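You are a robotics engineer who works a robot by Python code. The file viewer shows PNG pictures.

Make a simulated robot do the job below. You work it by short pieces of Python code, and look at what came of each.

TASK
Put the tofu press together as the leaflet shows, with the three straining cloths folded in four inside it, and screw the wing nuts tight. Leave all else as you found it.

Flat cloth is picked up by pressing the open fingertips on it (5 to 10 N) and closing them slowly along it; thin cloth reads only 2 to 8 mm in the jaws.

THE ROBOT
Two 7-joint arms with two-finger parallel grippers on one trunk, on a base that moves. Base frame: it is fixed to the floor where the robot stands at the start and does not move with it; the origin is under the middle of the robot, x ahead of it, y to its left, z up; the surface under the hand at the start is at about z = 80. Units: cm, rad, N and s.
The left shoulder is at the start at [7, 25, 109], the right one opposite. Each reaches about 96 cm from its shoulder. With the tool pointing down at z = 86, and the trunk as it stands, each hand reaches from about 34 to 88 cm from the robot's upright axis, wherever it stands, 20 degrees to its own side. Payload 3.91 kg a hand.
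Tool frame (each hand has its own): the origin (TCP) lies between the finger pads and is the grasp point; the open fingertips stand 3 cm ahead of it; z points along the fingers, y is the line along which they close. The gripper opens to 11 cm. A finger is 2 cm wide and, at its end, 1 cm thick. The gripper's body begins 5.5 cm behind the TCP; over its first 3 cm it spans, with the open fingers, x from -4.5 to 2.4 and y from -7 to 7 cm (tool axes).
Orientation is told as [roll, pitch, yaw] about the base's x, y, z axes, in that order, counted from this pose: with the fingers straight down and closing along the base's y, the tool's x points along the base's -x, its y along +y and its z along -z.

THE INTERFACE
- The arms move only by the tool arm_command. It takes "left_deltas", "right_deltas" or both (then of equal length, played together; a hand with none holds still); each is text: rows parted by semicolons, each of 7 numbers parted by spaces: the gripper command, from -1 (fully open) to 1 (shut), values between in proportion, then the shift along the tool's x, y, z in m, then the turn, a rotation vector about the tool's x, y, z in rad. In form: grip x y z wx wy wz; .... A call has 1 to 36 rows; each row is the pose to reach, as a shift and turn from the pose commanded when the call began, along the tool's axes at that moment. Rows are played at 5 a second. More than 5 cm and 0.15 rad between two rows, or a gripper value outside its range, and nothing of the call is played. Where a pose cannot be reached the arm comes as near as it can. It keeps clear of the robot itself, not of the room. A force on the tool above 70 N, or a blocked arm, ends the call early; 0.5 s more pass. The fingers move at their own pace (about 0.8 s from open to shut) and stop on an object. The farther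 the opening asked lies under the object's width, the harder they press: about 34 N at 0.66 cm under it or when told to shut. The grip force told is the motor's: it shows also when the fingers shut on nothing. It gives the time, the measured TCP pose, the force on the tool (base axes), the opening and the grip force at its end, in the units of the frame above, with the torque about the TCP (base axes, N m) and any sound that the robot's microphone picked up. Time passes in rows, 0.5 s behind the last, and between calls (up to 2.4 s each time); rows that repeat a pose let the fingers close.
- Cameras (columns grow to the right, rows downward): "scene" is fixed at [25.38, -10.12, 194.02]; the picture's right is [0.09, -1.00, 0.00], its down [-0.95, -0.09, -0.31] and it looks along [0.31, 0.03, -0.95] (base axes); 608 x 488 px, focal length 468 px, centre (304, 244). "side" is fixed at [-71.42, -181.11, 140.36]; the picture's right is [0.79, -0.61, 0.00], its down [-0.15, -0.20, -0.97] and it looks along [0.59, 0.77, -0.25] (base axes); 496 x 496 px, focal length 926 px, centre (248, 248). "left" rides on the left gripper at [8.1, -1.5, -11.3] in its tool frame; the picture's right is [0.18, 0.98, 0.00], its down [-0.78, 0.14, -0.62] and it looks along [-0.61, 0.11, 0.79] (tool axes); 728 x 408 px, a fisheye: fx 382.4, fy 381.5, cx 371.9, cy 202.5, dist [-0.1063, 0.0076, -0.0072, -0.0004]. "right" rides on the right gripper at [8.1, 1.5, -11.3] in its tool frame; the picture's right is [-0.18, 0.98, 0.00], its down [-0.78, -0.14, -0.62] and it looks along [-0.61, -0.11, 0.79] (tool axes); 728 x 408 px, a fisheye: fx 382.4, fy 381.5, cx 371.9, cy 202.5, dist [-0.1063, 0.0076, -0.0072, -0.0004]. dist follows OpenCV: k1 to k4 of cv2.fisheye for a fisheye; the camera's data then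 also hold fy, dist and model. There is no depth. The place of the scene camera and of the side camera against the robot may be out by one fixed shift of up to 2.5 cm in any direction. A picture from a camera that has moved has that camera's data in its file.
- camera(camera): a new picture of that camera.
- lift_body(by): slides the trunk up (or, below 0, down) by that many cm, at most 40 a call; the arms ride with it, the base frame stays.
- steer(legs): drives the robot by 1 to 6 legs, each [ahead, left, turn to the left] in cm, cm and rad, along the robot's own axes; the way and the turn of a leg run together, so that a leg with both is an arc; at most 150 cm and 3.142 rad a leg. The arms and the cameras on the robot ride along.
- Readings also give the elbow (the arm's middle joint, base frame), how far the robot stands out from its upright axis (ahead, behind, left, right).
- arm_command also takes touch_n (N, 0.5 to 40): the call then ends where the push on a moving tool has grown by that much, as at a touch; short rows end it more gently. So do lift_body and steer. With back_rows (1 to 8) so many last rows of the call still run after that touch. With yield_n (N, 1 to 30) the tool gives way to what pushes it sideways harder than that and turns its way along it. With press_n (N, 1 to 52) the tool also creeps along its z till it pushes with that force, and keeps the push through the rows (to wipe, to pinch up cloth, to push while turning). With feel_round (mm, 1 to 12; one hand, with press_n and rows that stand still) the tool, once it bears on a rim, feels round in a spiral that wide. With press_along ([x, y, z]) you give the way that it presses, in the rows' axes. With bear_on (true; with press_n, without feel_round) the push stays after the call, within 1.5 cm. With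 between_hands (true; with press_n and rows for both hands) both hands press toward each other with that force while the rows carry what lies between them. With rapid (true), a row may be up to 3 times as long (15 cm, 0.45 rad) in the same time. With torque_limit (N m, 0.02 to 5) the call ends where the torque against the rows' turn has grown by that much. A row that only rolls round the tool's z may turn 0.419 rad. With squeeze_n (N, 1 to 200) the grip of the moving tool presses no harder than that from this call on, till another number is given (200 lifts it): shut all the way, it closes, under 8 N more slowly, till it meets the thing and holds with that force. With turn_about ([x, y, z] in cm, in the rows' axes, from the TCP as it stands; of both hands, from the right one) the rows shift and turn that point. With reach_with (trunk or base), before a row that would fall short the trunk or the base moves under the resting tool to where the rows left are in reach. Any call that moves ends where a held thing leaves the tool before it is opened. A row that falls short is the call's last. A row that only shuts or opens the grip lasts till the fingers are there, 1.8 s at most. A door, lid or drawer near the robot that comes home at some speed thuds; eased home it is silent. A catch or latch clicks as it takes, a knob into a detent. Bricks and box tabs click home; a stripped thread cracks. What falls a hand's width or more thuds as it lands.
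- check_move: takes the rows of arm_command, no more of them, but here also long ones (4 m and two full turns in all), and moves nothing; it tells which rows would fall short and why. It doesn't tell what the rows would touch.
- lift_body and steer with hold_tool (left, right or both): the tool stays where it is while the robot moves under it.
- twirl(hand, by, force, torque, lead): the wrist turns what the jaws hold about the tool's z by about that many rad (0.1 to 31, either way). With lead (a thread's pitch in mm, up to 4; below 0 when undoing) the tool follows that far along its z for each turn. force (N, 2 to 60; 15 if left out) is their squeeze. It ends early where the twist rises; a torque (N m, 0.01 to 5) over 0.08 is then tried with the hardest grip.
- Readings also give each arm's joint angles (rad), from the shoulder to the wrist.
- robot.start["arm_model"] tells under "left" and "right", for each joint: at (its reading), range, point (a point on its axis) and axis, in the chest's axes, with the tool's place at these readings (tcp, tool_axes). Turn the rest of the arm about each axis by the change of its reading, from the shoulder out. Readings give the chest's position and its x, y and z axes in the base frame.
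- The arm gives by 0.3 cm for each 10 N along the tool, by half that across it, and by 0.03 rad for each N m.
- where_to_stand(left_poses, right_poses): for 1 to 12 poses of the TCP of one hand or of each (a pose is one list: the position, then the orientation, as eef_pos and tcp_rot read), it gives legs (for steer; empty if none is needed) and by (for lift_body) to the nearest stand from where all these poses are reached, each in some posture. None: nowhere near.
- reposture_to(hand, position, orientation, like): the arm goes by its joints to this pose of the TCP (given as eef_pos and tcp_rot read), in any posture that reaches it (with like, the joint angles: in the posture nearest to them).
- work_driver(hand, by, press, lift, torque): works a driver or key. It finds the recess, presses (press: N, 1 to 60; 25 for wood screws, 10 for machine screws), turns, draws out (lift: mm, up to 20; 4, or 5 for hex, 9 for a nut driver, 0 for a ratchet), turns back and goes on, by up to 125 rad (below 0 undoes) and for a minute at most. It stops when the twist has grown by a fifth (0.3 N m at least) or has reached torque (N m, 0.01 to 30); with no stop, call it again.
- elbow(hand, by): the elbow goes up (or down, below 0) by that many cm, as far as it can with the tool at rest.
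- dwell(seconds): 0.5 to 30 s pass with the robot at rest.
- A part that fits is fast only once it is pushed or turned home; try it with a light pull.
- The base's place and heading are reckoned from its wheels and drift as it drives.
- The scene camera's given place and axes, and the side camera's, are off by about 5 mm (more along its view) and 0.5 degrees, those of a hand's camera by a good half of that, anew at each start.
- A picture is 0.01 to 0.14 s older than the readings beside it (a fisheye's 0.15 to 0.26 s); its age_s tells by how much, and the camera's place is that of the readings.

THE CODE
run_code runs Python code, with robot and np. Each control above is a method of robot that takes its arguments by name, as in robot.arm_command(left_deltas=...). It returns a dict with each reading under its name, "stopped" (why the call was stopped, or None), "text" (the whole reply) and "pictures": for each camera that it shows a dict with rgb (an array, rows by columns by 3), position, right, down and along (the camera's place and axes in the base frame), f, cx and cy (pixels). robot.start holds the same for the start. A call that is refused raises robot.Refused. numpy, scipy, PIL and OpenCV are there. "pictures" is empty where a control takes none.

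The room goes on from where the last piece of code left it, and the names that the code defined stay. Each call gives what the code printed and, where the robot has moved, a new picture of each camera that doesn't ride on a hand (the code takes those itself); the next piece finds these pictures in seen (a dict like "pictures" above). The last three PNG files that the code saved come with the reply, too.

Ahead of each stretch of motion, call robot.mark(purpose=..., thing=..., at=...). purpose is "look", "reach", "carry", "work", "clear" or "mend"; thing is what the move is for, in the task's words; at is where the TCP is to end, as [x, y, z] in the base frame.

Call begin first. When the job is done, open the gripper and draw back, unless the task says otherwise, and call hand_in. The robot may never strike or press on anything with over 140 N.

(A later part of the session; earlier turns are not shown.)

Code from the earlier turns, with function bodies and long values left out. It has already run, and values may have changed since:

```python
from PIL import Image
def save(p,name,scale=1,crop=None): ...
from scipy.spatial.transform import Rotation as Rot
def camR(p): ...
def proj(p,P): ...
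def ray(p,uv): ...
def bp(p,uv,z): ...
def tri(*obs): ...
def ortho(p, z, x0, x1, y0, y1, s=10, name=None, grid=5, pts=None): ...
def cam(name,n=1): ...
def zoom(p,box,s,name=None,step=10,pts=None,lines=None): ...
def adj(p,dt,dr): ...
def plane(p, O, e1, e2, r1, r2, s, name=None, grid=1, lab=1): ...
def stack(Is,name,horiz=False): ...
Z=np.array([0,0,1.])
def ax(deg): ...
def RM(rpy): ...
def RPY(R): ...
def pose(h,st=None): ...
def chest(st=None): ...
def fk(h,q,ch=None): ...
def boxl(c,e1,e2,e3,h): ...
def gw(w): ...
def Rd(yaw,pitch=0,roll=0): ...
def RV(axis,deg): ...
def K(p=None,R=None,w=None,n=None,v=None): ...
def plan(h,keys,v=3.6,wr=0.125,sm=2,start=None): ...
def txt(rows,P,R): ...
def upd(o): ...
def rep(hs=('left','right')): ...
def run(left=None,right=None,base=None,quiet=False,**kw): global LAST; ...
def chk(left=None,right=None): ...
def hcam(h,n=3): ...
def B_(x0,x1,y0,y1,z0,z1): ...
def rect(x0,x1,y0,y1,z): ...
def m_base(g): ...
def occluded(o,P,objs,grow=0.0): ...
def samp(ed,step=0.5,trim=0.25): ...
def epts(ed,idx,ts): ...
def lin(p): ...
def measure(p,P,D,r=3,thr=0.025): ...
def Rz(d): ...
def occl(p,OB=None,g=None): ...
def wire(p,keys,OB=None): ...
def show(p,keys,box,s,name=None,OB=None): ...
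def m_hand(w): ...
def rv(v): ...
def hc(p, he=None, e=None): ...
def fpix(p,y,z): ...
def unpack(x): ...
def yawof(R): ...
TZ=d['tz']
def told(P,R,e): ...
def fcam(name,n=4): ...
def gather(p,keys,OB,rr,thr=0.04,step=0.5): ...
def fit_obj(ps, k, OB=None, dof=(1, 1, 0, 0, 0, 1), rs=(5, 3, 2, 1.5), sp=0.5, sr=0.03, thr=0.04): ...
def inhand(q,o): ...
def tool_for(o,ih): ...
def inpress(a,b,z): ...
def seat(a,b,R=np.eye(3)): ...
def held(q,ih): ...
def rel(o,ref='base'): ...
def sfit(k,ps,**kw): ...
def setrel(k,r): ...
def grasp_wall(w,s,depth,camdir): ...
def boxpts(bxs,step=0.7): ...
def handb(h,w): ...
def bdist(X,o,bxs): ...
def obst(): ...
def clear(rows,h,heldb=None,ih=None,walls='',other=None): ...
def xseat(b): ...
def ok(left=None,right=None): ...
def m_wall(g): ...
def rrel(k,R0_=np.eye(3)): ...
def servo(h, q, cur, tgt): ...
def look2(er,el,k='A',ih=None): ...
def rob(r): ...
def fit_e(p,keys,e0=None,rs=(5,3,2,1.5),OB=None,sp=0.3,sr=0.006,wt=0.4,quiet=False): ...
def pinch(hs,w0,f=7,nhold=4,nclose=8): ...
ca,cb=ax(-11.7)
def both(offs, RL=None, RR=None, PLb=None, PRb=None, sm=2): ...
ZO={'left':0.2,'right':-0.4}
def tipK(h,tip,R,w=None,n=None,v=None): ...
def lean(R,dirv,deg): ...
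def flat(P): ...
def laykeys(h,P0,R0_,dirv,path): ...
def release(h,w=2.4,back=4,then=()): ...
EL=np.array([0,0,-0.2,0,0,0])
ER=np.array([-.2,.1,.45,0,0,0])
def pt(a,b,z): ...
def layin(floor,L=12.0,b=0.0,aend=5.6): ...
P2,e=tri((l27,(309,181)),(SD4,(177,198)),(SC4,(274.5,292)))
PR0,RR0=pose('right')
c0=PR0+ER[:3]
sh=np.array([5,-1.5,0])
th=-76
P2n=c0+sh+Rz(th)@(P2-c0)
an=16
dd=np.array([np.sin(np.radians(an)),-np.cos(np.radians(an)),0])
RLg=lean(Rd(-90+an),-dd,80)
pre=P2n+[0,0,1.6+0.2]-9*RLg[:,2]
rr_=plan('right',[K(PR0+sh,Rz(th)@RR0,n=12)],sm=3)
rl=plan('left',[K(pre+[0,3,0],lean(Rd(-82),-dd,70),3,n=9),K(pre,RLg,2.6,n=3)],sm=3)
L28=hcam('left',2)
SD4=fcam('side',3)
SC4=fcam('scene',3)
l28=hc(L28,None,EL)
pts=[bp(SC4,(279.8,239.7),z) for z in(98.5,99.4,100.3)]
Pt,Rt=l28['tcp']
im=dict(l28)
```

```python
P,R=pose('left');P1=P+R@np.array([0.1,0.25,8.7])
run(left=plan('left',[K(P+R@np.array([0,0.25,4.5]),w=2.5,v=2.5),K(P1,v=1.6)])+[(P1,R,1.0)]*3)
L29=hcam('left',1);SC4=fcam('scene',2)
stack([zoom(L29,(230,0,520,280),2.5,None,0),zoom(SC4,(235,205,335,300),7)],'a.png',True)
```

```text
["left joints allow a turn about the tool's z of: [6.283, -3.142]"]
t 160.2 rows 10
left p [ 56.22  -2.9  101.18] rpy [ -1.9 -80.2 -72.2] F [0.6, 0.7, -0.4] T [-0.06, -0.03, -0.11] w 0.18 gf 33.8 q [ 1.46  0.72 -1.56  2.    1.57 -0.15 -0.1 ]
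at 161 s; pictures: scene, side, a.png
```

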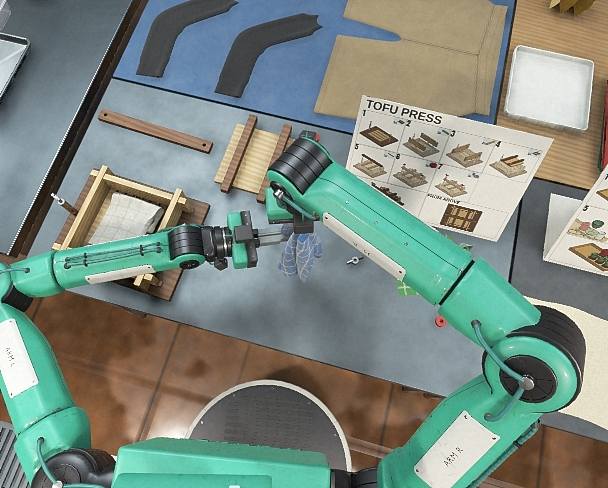

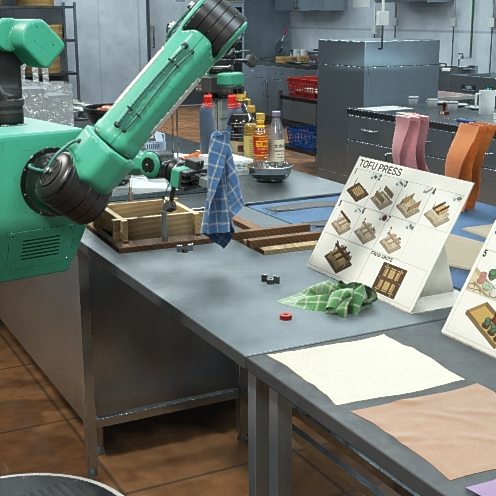

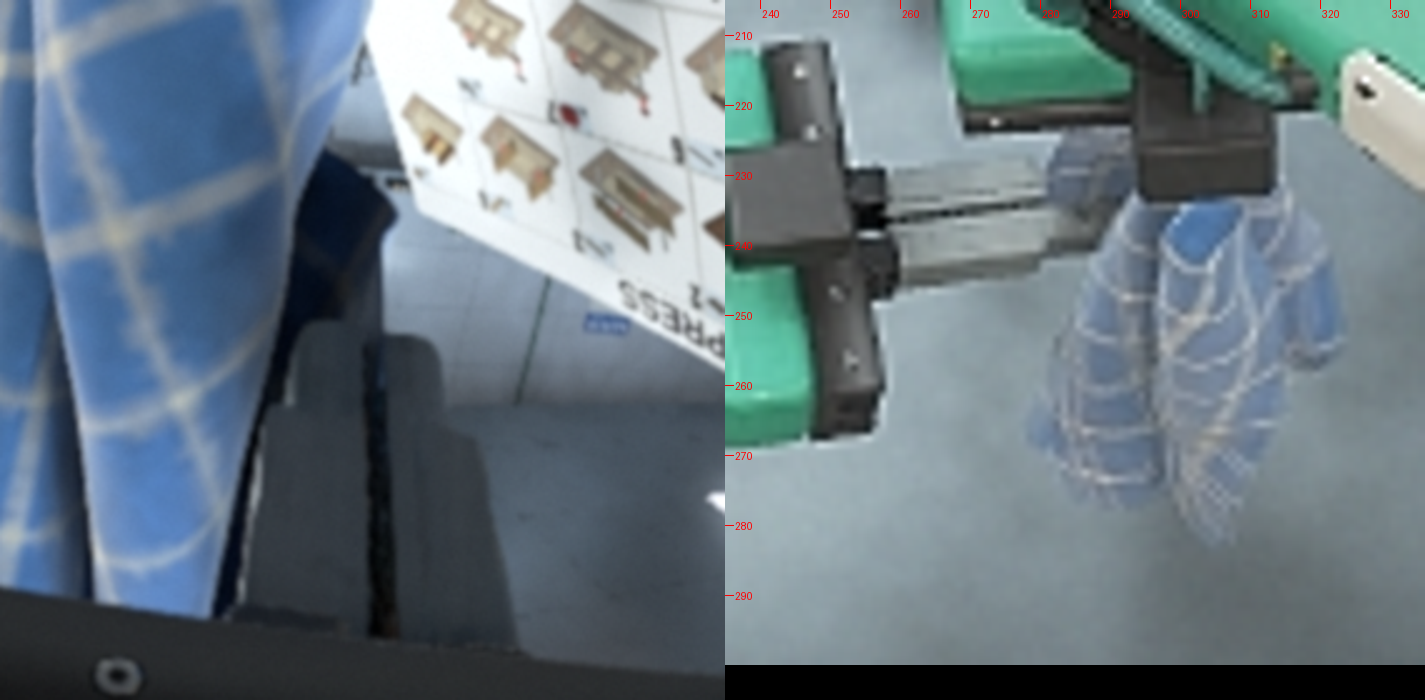

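```python
def tip(h):
    P,R=pose(h);t=P+3*R[:,2];t[2]-=TZ+ZO[h];return t
tl,tr=tip('left'),tip('right');print(tl,tr,np.linalg.norm(tl-tr))
def slerpR(A,B,t): return A@rv(t*Rot.from_matrix(A.T@B).as_rotvec())
RLs=lean(Rd(-101.7),cb,20);RRs=lean(Rd(-140),-cb,14)
def stretch_keys(m1,dist,RLs,RRs,n=16,dmid=None):
    tl,tr=tip('left'),tip('right');m0=(tl+tr)/2;u0=(tl-tr);d0=np.linalg.norm(u0);u0/=d0
    RL0,RR0=pose('left')[1],pose('right')[1];axis=np.cross(u0,cb);ang=np.degrees(np.arccos(u0@cb));kl=[];kr=[]
    for t in np.linspace(0,1,9)[1:]:
        u=RV(axis,ang*t)@u0;m=m0+(m1-m0)*t;dd_=np.interp(t,[0,.25,.75,1],[d0,dmid or d0-1,dmid or d0-1,dist])
        kl.append(tipK('left',m+u*dd_/2,slerpR(RL0,RLs,t),n=n/8));kr.append(tipK('right',m-u*dd_/2,slerpR(RR0,RRs,min(1,t*1.3)),n=n/8))
    return plan('left',kl),plan('right',kr)
rl,rr_=stretch_keys(np.array([65.5,-4.5,29.5]),15.0,RLs,RRs)
clear(rl,'left',walls='ABCD',other=rr_);clear(rr_,'right');assert ok(rl,rr_)
robot.mark(purpose='work',thing='blue straining cloth: spread it between the hands',at=rl[-1][0].round(1).tolist())
run(left=rl,right=rr_)
L29=hcam('left',1);L29=hcam('left',1);R16=hcam('right',1);SD4=fcam('side',2)
stack([zoom(L29,(150,0,560,280),1.6,None,0),zoom(R16,(150,0,560,280),1.6,None,0),zoom(SD4,(190,110,320,280),3.5)],'a.png',True)
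```

```text
[57.03 -5.74 20.19] [53.92 -8.47 34.56] 14.955539112510346
{}
{}
["left joints allow a turn about the tool's z of: [2.094, -4.189]", "right joints allow a turn about the tool's z of: [3.142, -3.142]"]
t 165.9 rows 18
left p [ 67.16   3.86 112.85] rpy [   0.   -19.9 -101.6] F [0.5, -0.3, -0.1] T [0.05, 0.05, 0.01] w 0.18 gf 33.6 q [ 1.9   0.34 -1.54  1.17  2.08 -1.6  -0.87]
right p [ 63.81 -12.55 112.3 ] rpy [  -8.5   10.8 -141. ] F [0.3, -0.2, -0.1] T [0.03, 0.04, -0.01] w 0.18 gf 34.1 q [ 2.24  0.5  -2.03  1.46 -0.86  1.35  0.1 ]
at 166 s; pictures: scene, side, a.png
```

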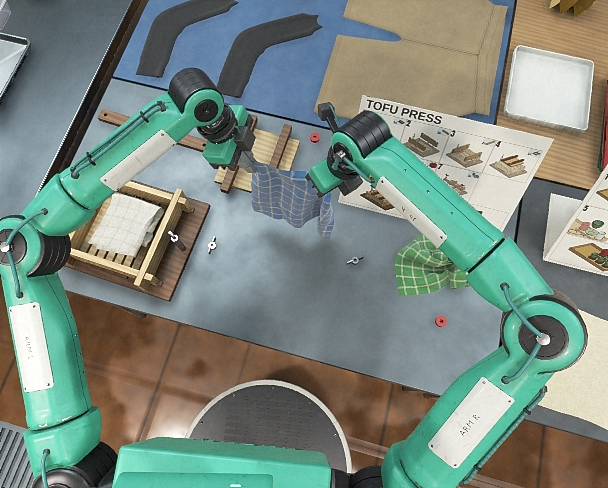

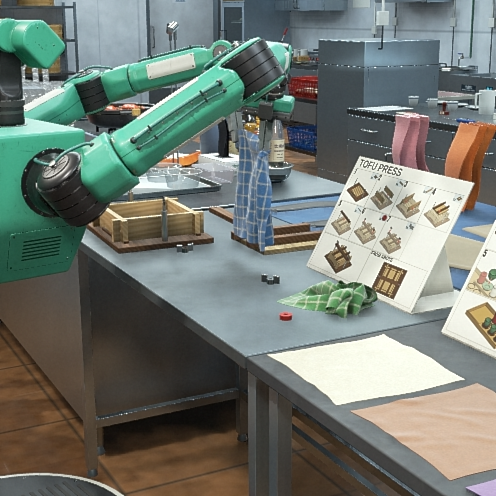

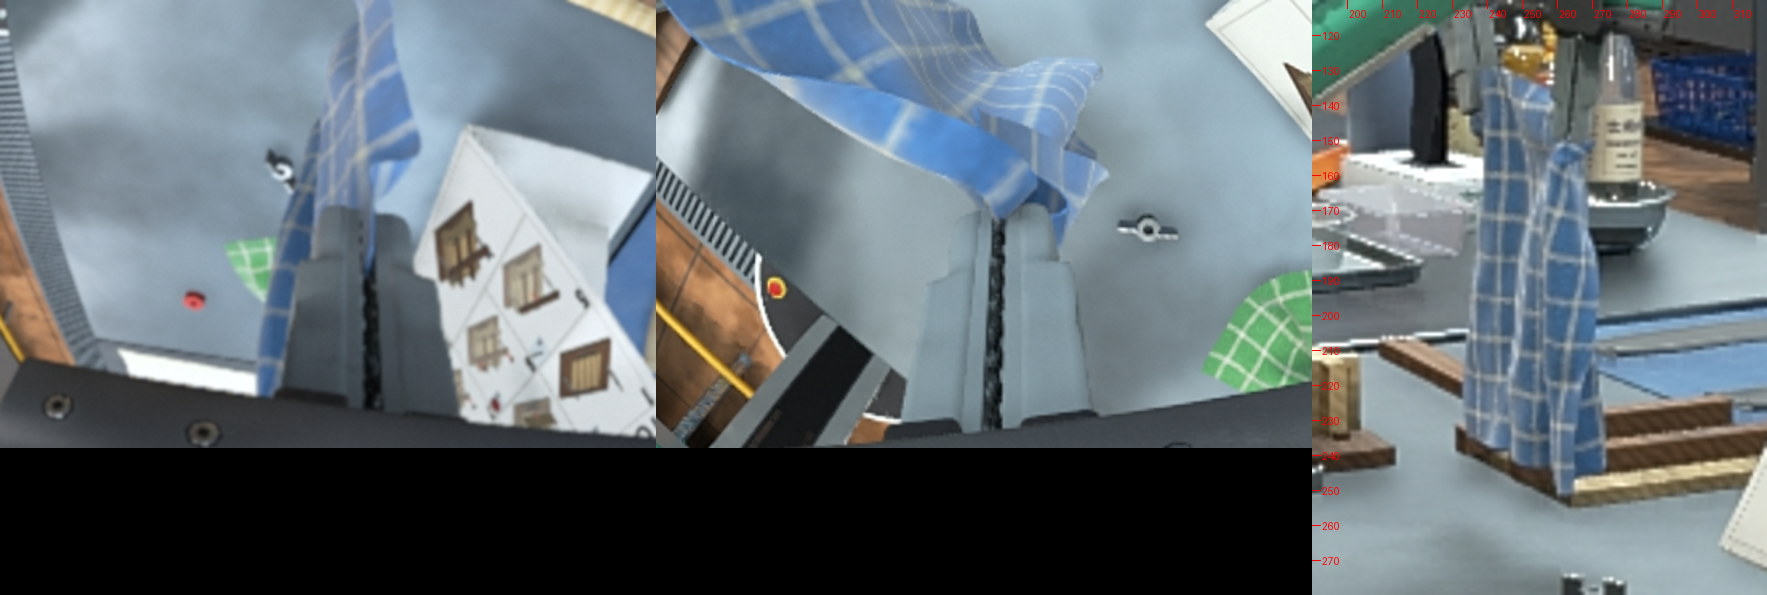

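```python
tl,tr=tip('left'),tip('right');RRs=lean(Rd(-108),-cb,16)
rl=plan('left',[tipK('left',tl+1.3*cb,RLs,n=8)],sm=1);rr_=plan('right',[tipK('right',tr-1.3*cb,RRs,n=8)],sm=1)
clear(rl,'left',other=rr_);assert ok(rl,rr_)
run(left=rl,right=rr_,touch_n=2.5);print(np.linalg.norm(tip('left')-tip('right')))
L29=hcam('left',1);L29=hcam('left',1);R16=hcam('right',1);SD4=fcam('side',2);SC4=fcam('scene',2)
stack([zoom(SC4,(220,130,360,250),4.5),zoom(R16,(200,0,520,280),1.8,None,0),zoom(SD4,(210,110,300,280),3.5)],'a.png',True)
```

```text
{}
STOPPED: stopped in row 8 (left hand): the force on the tool changed by as much as was asked; the commanded pose now lies on the row's line, as far along as the tool got
["left joints allow a turn about the tool's z of: [2.094, -4.189]", "right joints allow a turn about the tool's z of: [3.491, -2.793]", "stopped in row 8 (left hand): the force on the tool changed by as much as was asked; the commanded pose now lies on the row's line, as far along as the tool got"]
t 168.3 rows 9
left p [ 67.32   4.66 112.86] rpy [   0.   -19.9 -101.6] F [0.3, -1.4, -0.3] T [-0.02, 0.08, 0.01] w 0.18 gf 33.8 q [ 1.9   0.35 -1.53  1.17  2.07 -1.61 -0.88]
right p [ 63.69 -13.42 112.32] rpy [  -4.6   15.4 -118.4] F [0.4, 1.5, 0.1] T [0.04, 0.0, -0.02] w 0.18 gf 34.1 q [ 2.19  0.56 -1.94  1.48 -0.92  1.37 -0.27]
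16.590466362858734
at 169 s; pictures: scene, side, a.png
```

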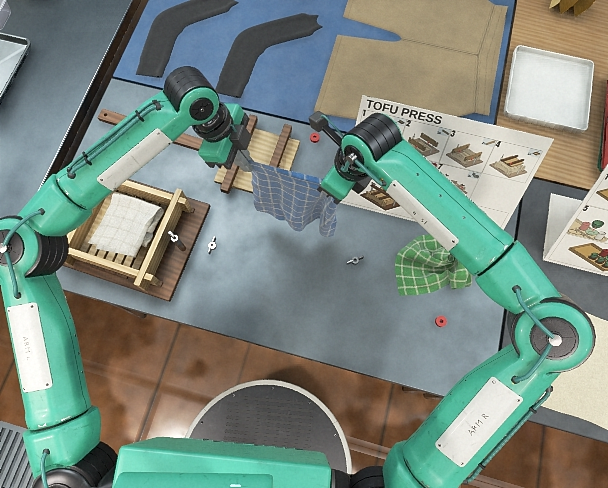

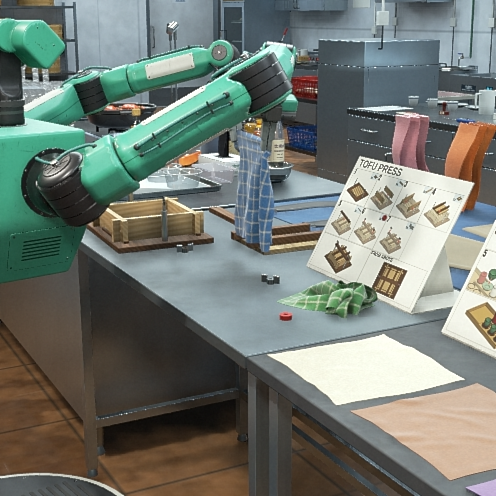

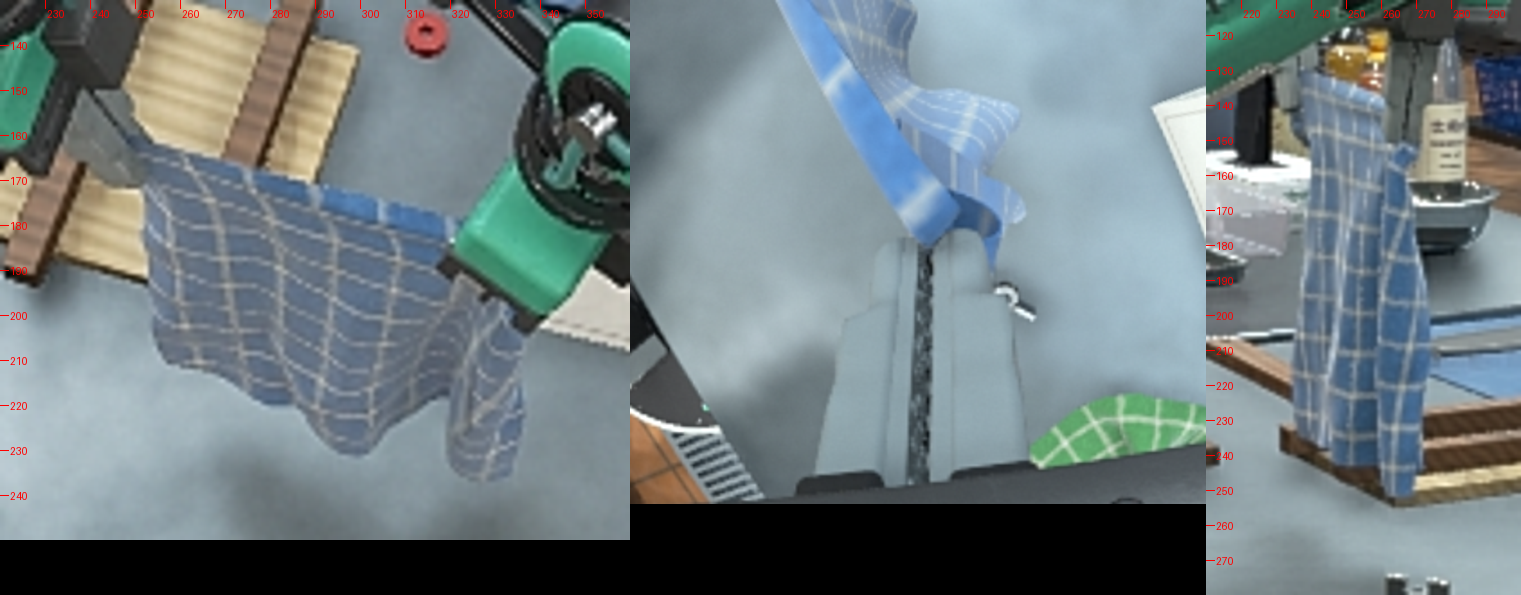

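```python
tl,tr=tip('left'),tip('right');RL0,RR0=pose('left')[1],pose('right')[1]
tl=flat(tl)-0.1*cb;tr=flat(tr)+0.1*cb
path=[(1,25.8,2.5),(4,23,2),(13,14,4.5),(24.5,4.5,6)]
rl=plan('left',[tipK('left',tl-s*ca+z*Z,lean(RL0,-ca,s*0.5),n=n) for s,z,n in path]);rr_=plan('right',[tipK('right',tr-s*ca+z*Z,lean(RR0,-ca,s*0.5),n=n) for s,z,n in path])
clear(rl,'left',walls='AD',other=rr_);assert ok(rl,rr_)
robot.mark(purpose='work',thing='blue straining cloth: lay it out',at=rl[-1][0].round(1).tolist())
run(left=rl,right=rr_)
L30=hcam('left',1);R17=hcam('right',1);SD4=fcam('side',2);SC4=fcam('scene',3)
ortho(SC4,80.5,35,72,-22,18,20,'a.png');ortho(hc(L30,None,EL),80.5,35,72,-22,18,20,'b.png')
stack([Image.open('a.png'),Image.open('b.png')],'a.png',True)
stack([zoom(R17,(200,0,660,280),1.8,None,0),zoom(SD4,(130,210,290,310),5)],'b.png',True)
```

```text
{'hand-table': (4.2, 16)}
["left joints allow a turn about the tool's z of: [2.793, -3.316]", "right joints allow a turn about the tool's z of: [2.269, -4.189]"]
t 173.7 rows 17
left p [42.89  9.61 87.63] rpy [  12.9  -19.6 -106. ] F [0.3, -0.9, -0.9] T [-0.04, 0.07, -0.01] w 0.18 gf 33.9 q [ 1.64  0.83 -1.77  2.33  1.39 -1.04 -0.27]
right p [39.09 -8.35 87.23] rpy [   7.3   18.5 -114.9] F [0.2, 0.7, -0.1] T [0.06, 0.02, 0.0] w 0.18 gf 34.8 q [ 2.08  0.53 -2.22  2.45 -1.96  0.86  0.9 ]
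at 174 s; pictures: scene, side, a.png, b.png
```

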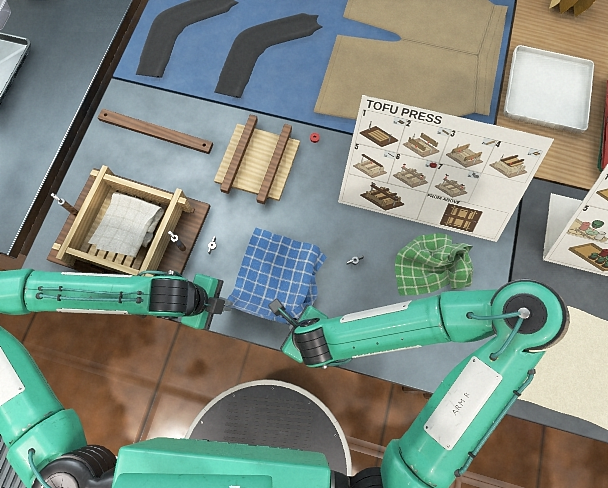

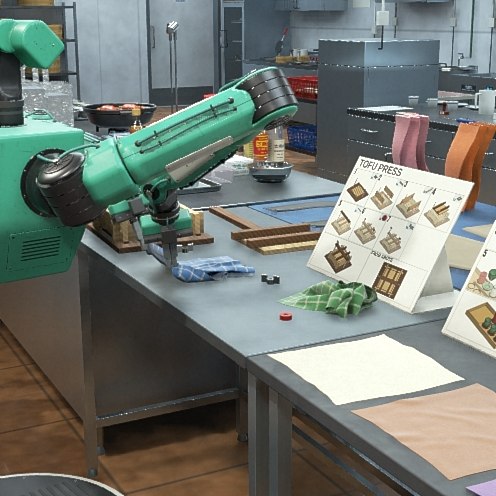

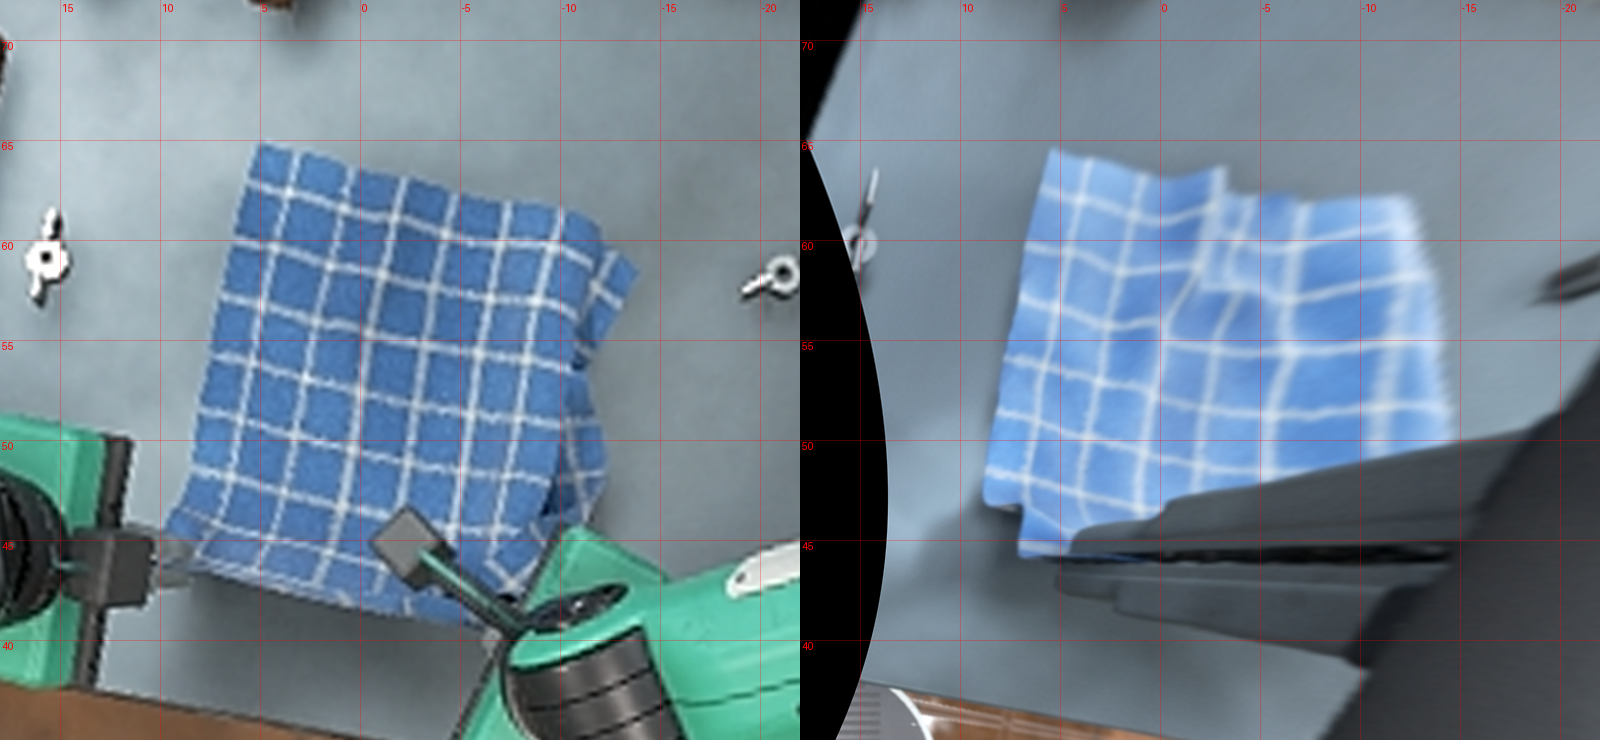

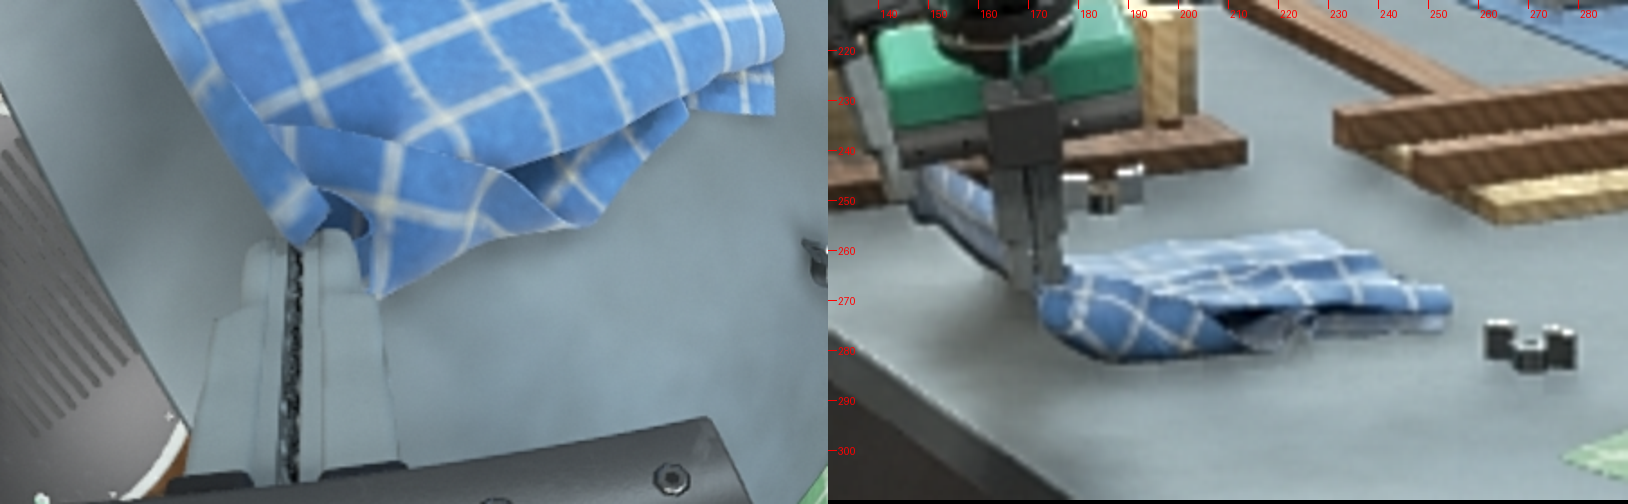

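```python
tl,tr=flat(tip('left')),flat(tip('right'));RL0,RR0=pose('left')[1],pose('right')[1]
rl=plan('left',[tipK('left',tl-1.8*ca+1.5*Z,RL0,n=2)],sm=1);rr_=plan('right',[tipK('right',tr-1.8*ca+1.5*Z,RR0,n=2)],sm=1)
def after(rows,h,w,back,then,sm=2):
    P,R,_=rows[-1];return rows+[(P,R,gw(w))]*2+plan(h,[K(P-back*R[:,2],v=2.2),*then],start=(P,R,gw(w)),sm=sm)
rl=after(rl,'left',2.4,4,[tipK('left',[47,12,12],Rd(-101.7),5,n=4)])
rr_=after(rr_,'right',3.0,4,[tipK('right',[45,-17,13],Rd(-101.7),3,n=4)])
clear(rl,'left',walls='AD',other=rr_);assert ok(rl,rr_)
robot.mark(purpose='clear',thing='blue straining cloth',at=rr_[-1][0].round(1).tolist())
run(left=rl,right=rr_)
L30=hcam('left',1);R17=hcam('right',1);SD4=fcam('side',2);SC4=fcam('scene',3);L30=hcam('left',1)
ortho(SC4,80.5,30,70,-22,18,20,'a.png');ortho(hc(L30,None,EL),80.5,30,70,-22,18,20,'b.png')
stack([Image.open('a.png'),Image.open('b.png')],'a.png',True)
stack([zoom(R17,(150,0,610,200),1.8,None,0),zoom(SD4,(130,230,290,310),5)],'b.png',True)
```

```text
{'hand-table': (0.9, 3)}
["left joints allow a turn about the tool's z of: [2.618, -3.665]", "right joints allow a turn about the tool's z of: [3.316, -2.967]"]
t 177.1 rows 13
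left p [46.89 11.99 95.49] rpy [   0.2   -0.2 -101.4] F [0.4, -0.2, 0.1] T [0.02, 0.07, 0.01] w 4.88 gf 0.1 q [ 1.87  0.66 -1.75  2.1   1.77 -1.46 -0.37]
right p [ 44.85 -16.97  95.94] rpy [   0.3   -0.3 -101.4] F [0.1, 0.2, 0.1] T [-0.02, 0.02, 0.0] w 2.99 gf 0.0 q [ 2.25  0.7  -2.17  2.2  -1.22  1.2  -0.1 ]
at 177 s; pictures: scene, side, a.png, b.png
```

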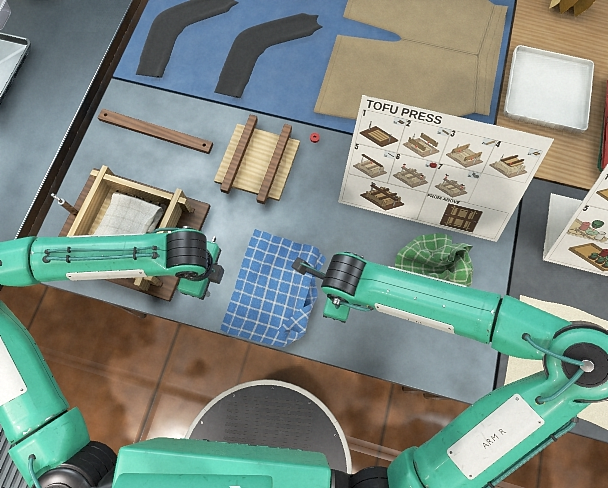

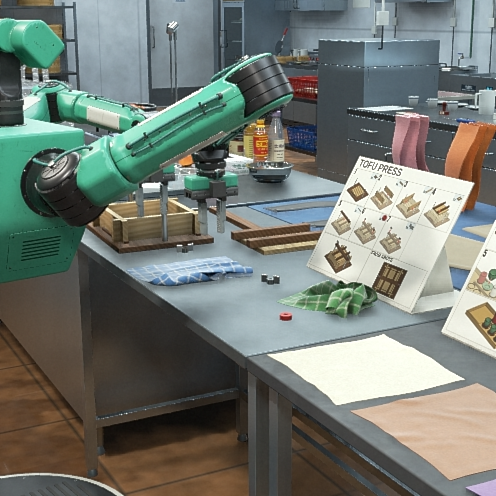

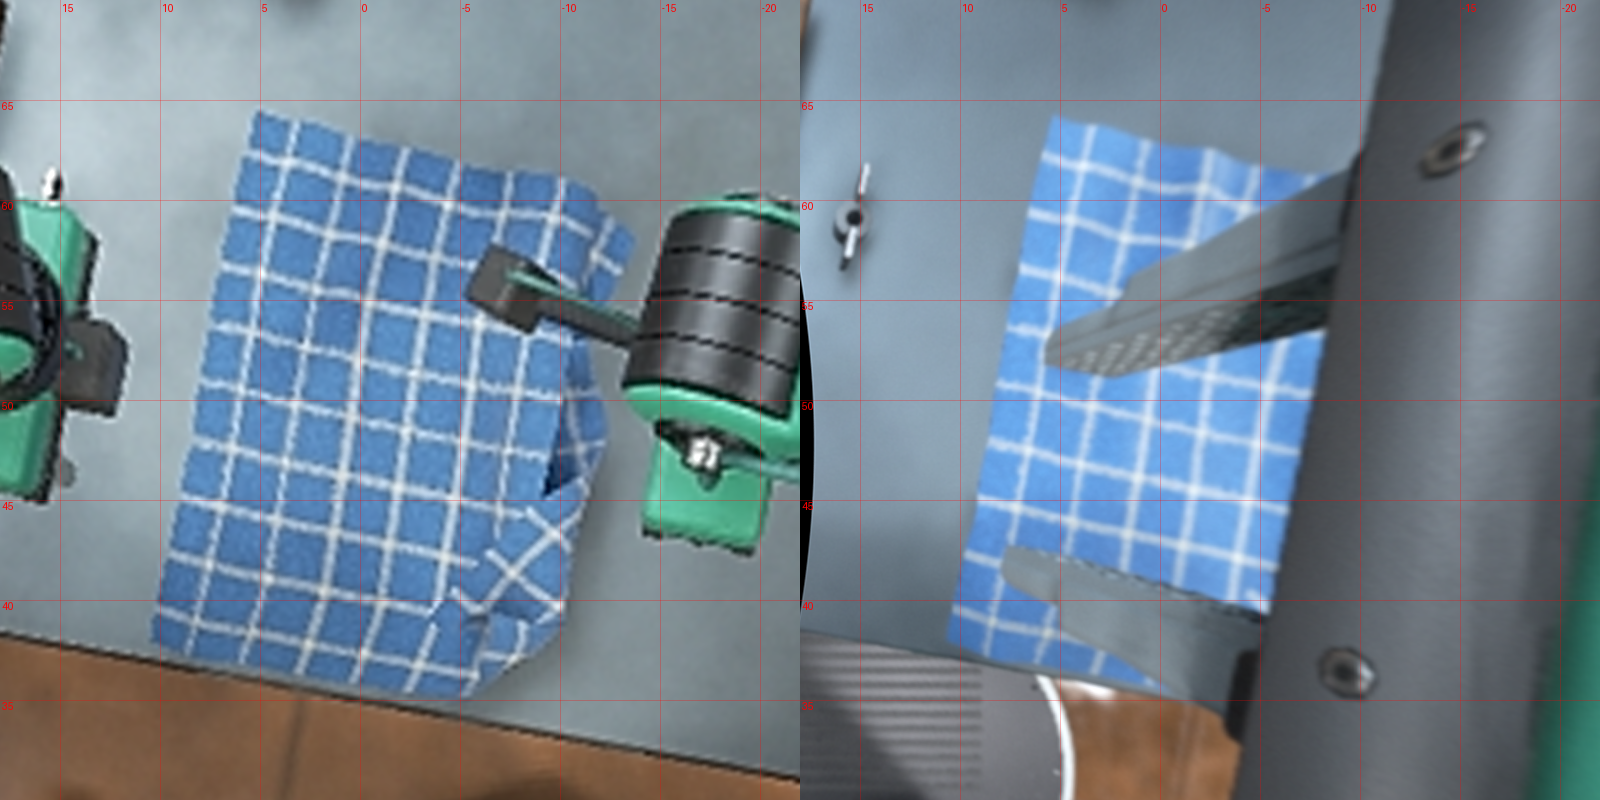

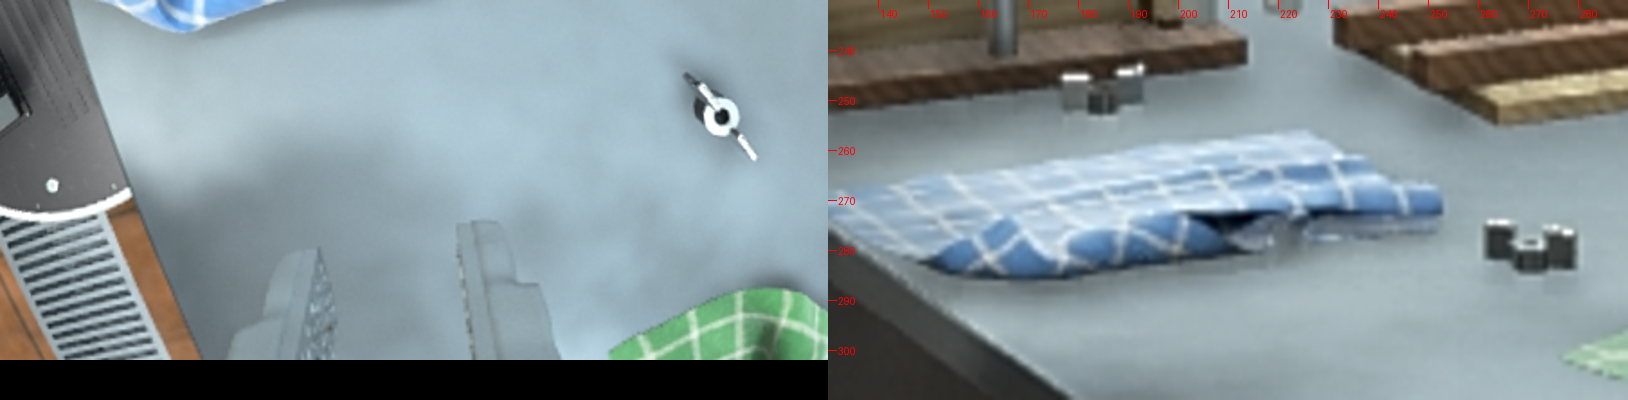

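```python
RLp=lean(Rd(-101),cb,5);RRp=lean(Rd(-101),-cb,7)
gl=np.array([50.4,5.7,0]);gr=np.array([49.2,-11.9,0])
rl=plan('left',[tipK('left',gl+4*Z,RLp,5,n=4)]);rr_=plan('right',[tipK('right',gr+4.5*Z,RRp,0.0,n=4)])
clear(rl,'left',walls='AD',other=rr_);assert ok(rl,rr_)
robot.mark(purpose='reach',thing='blue straining cloth, its pleated edge',at=[49.2,-11.9,83])
run(left=rl,right=rr_)
L30=hcam('left',1);R18=hcam('right',2)
ortho(hc(R18,None,ER),80.9,32,66,-20,-4,26,'a.png',1,pts=[gr]);ortho(hc(L30,None,EL),80.5,32,66,-4,12,26,'b.png',1,pts=[gl])
stack([Image.open('b.png'),Image.open('a.png')],'a.png',True)
zoom(R18,(100,0,620,220),3,'b.png',20)
```

```text
{'hand-otherhand': (4.7, 5), 'hand-table': (4.1, 5)}
["left joints allow a turn about the tool's z of: [2.618, -3.316]", "right joints allow a turn about the tool's z of: [3.142, -2.967]"]
t 178.8 rows 6
left p [50.44  5.91 87.42] rpy [  -0.2   -4.8 -101.4] F [0.6, -0.3, -0.1] T [0.04, 0.1, 0.0] w 4.88 gf 0.0 q [ 1.71  0.52 -1.8   1.94  1.66 -1.3  -0.37]
right p [ 49.22 -12.3   87.39] rpy [   0.2    7.2 -100.9] F [0.4, -0.1, -0.2] T [0.02, 0.06, 0.01] w 0.0 gf 26.5 q [ 2.04  0.59 -2.2   2.08 -1.38  0.96 -0.07]
at 179 s; pictures: scene, side, a.png, b.png
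```

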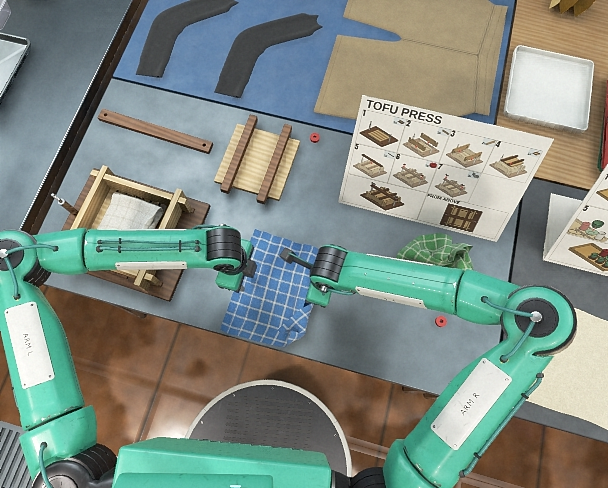

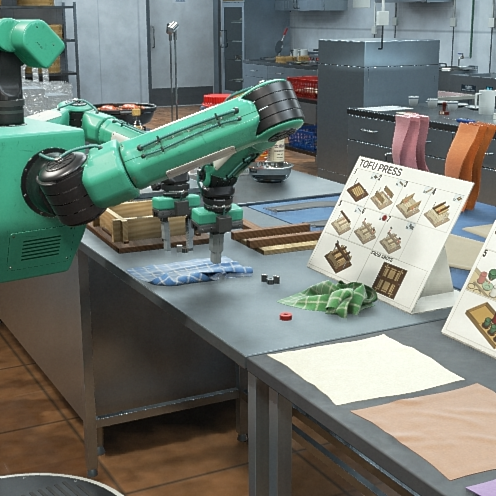

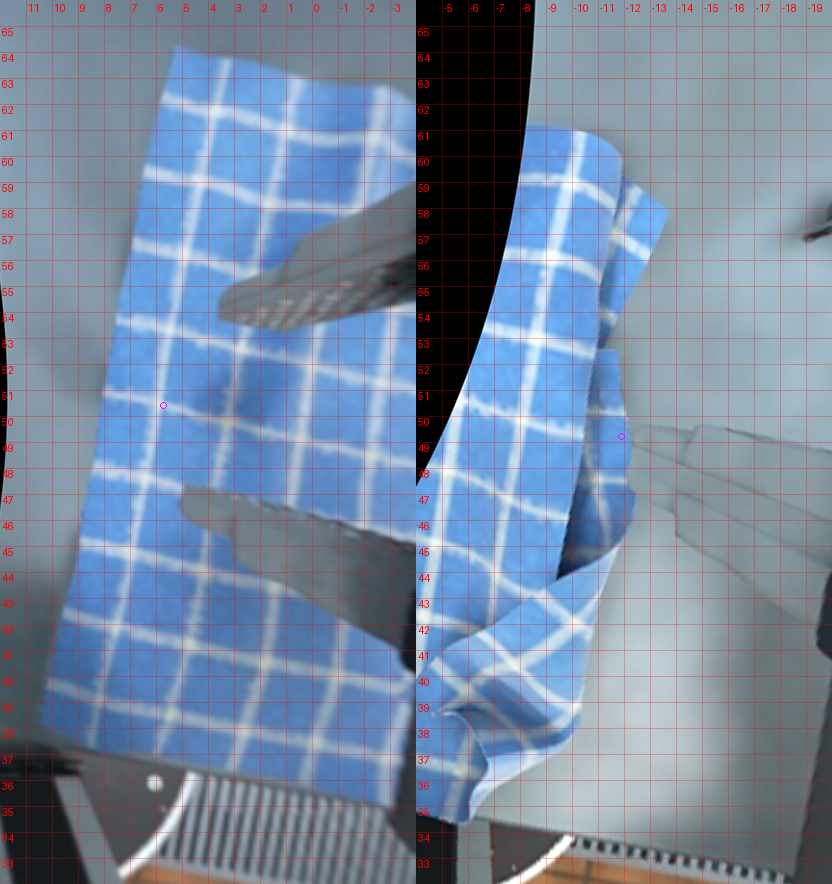

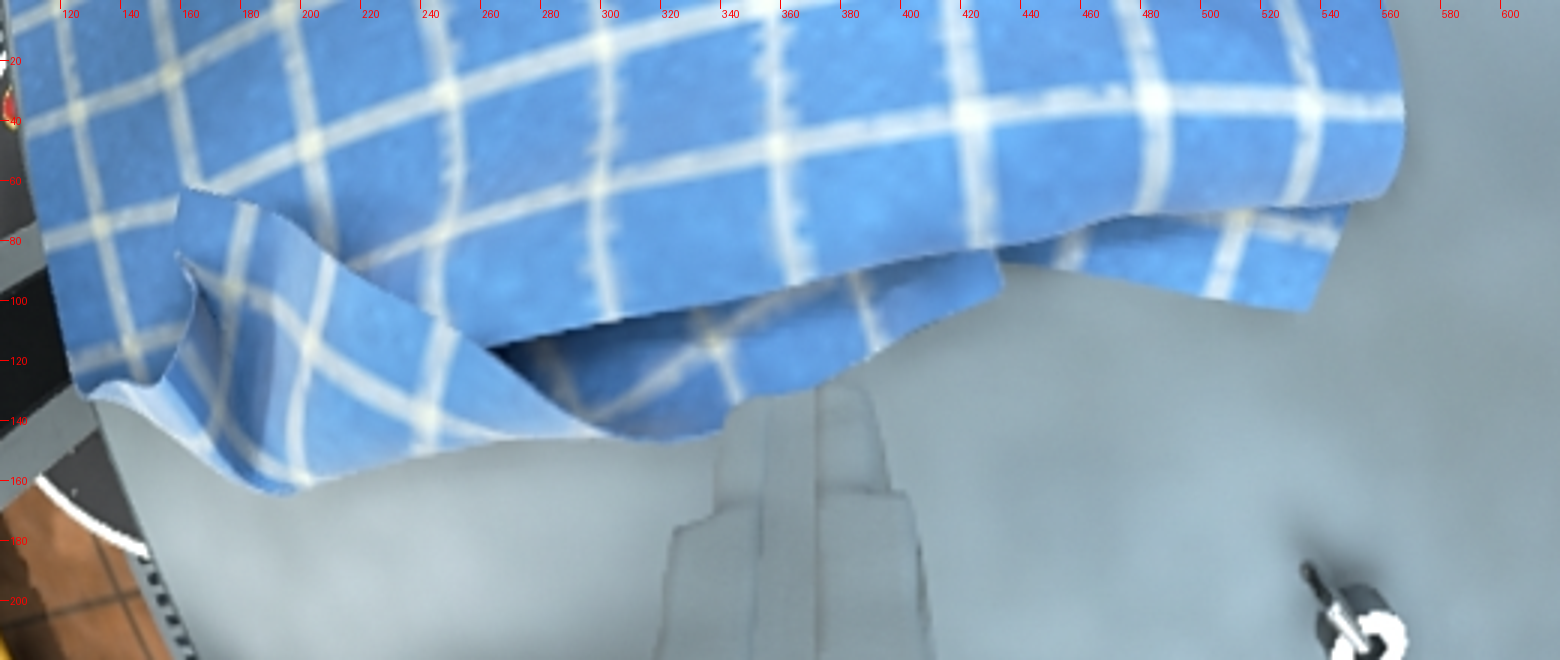

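```python
RRv=lean(Rd(-101),cb,1.5);RLv=lean(Rd(-101),cb,2)
gr=np.array([48.8,-11.45,0]);gl=np.array([50.35,5.5,0])
rl=plan('left',[tipK('left',gl+0.6*Z,RLv,5,n=2.5)],sm=1);rr_=plan('right',[tipK('right',gr+[0,-.3,2],RRv,n=1.5),tipK('right',gr+0.6*Z,RRv,n=1)],sm=1)
assert ok(rl,rr_)
run(left=rl,right=rr_,quiet=True)
robot.mark(purpose='work',thing='blue straining cloth: stroke the pleat out',at=[47.3,-18.5,83])
PL0,RL0=pose('left');PR0,RR0=pose('right')
rl=[(PL0,RL0,gw(5))]*4+[(PL0,RL0,gw(x)) for x in np.linspace(5,0,9)[1:]]+[(PL0,RL0,1.0)]*2
rr_=[(PR0,RR0,1.0)]*12+[(PR0-s*cb,RR0,1.0) for s in(0.3,1,1.9,2.8,3.7,4.6,5.4,6.0,6.3)]
run(left=rl,right=rr_,press_n=6)
R18=hcam('right',2);SC4=fcam('scene',3)
ortho(hc(R18,None,ER),80.6,30,68,-23,-7,22,'a.png',1,pts=[gr]);ortho(SC4,80.6,30,68,-23,14,22,'b.png',5)
stack([Image.open('b.png'),Image.open('a.png')],'a.png',True)
zoom(R18,(100,0,620,220),2.5,'b.png',20)
```

```text
["left joints allow a turn about the tool's z of: [2.618, -3.316]", "right joints allow a turn about the tool's z of: [2.967, -2.967]"]
t 184.9 rows 21
left p [50.41  5.63 83.46] rpy [   0.    -1.8 -101. ] F [0.1, 0.4, 6.1] T [0.08, 0.03, 0.0] w 0.22 gf 34.0 q [ 1.66  0.47 -1.84  1.92  1.57 -1.3  -0.33]
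right p [ 47.56 -17.42  82.9 ] rpy [   0.1   -1.4 -101.3] F [0.5, 0.8, 4.6] T [0.08, 0.03, -0.01] w 0.0 gf 26.5 q [ 2.01  0.61 -2.3   2.11 -1.48  1.02 -0.04]
at 185 s; pictures: scene, side, a.png, b.png
```

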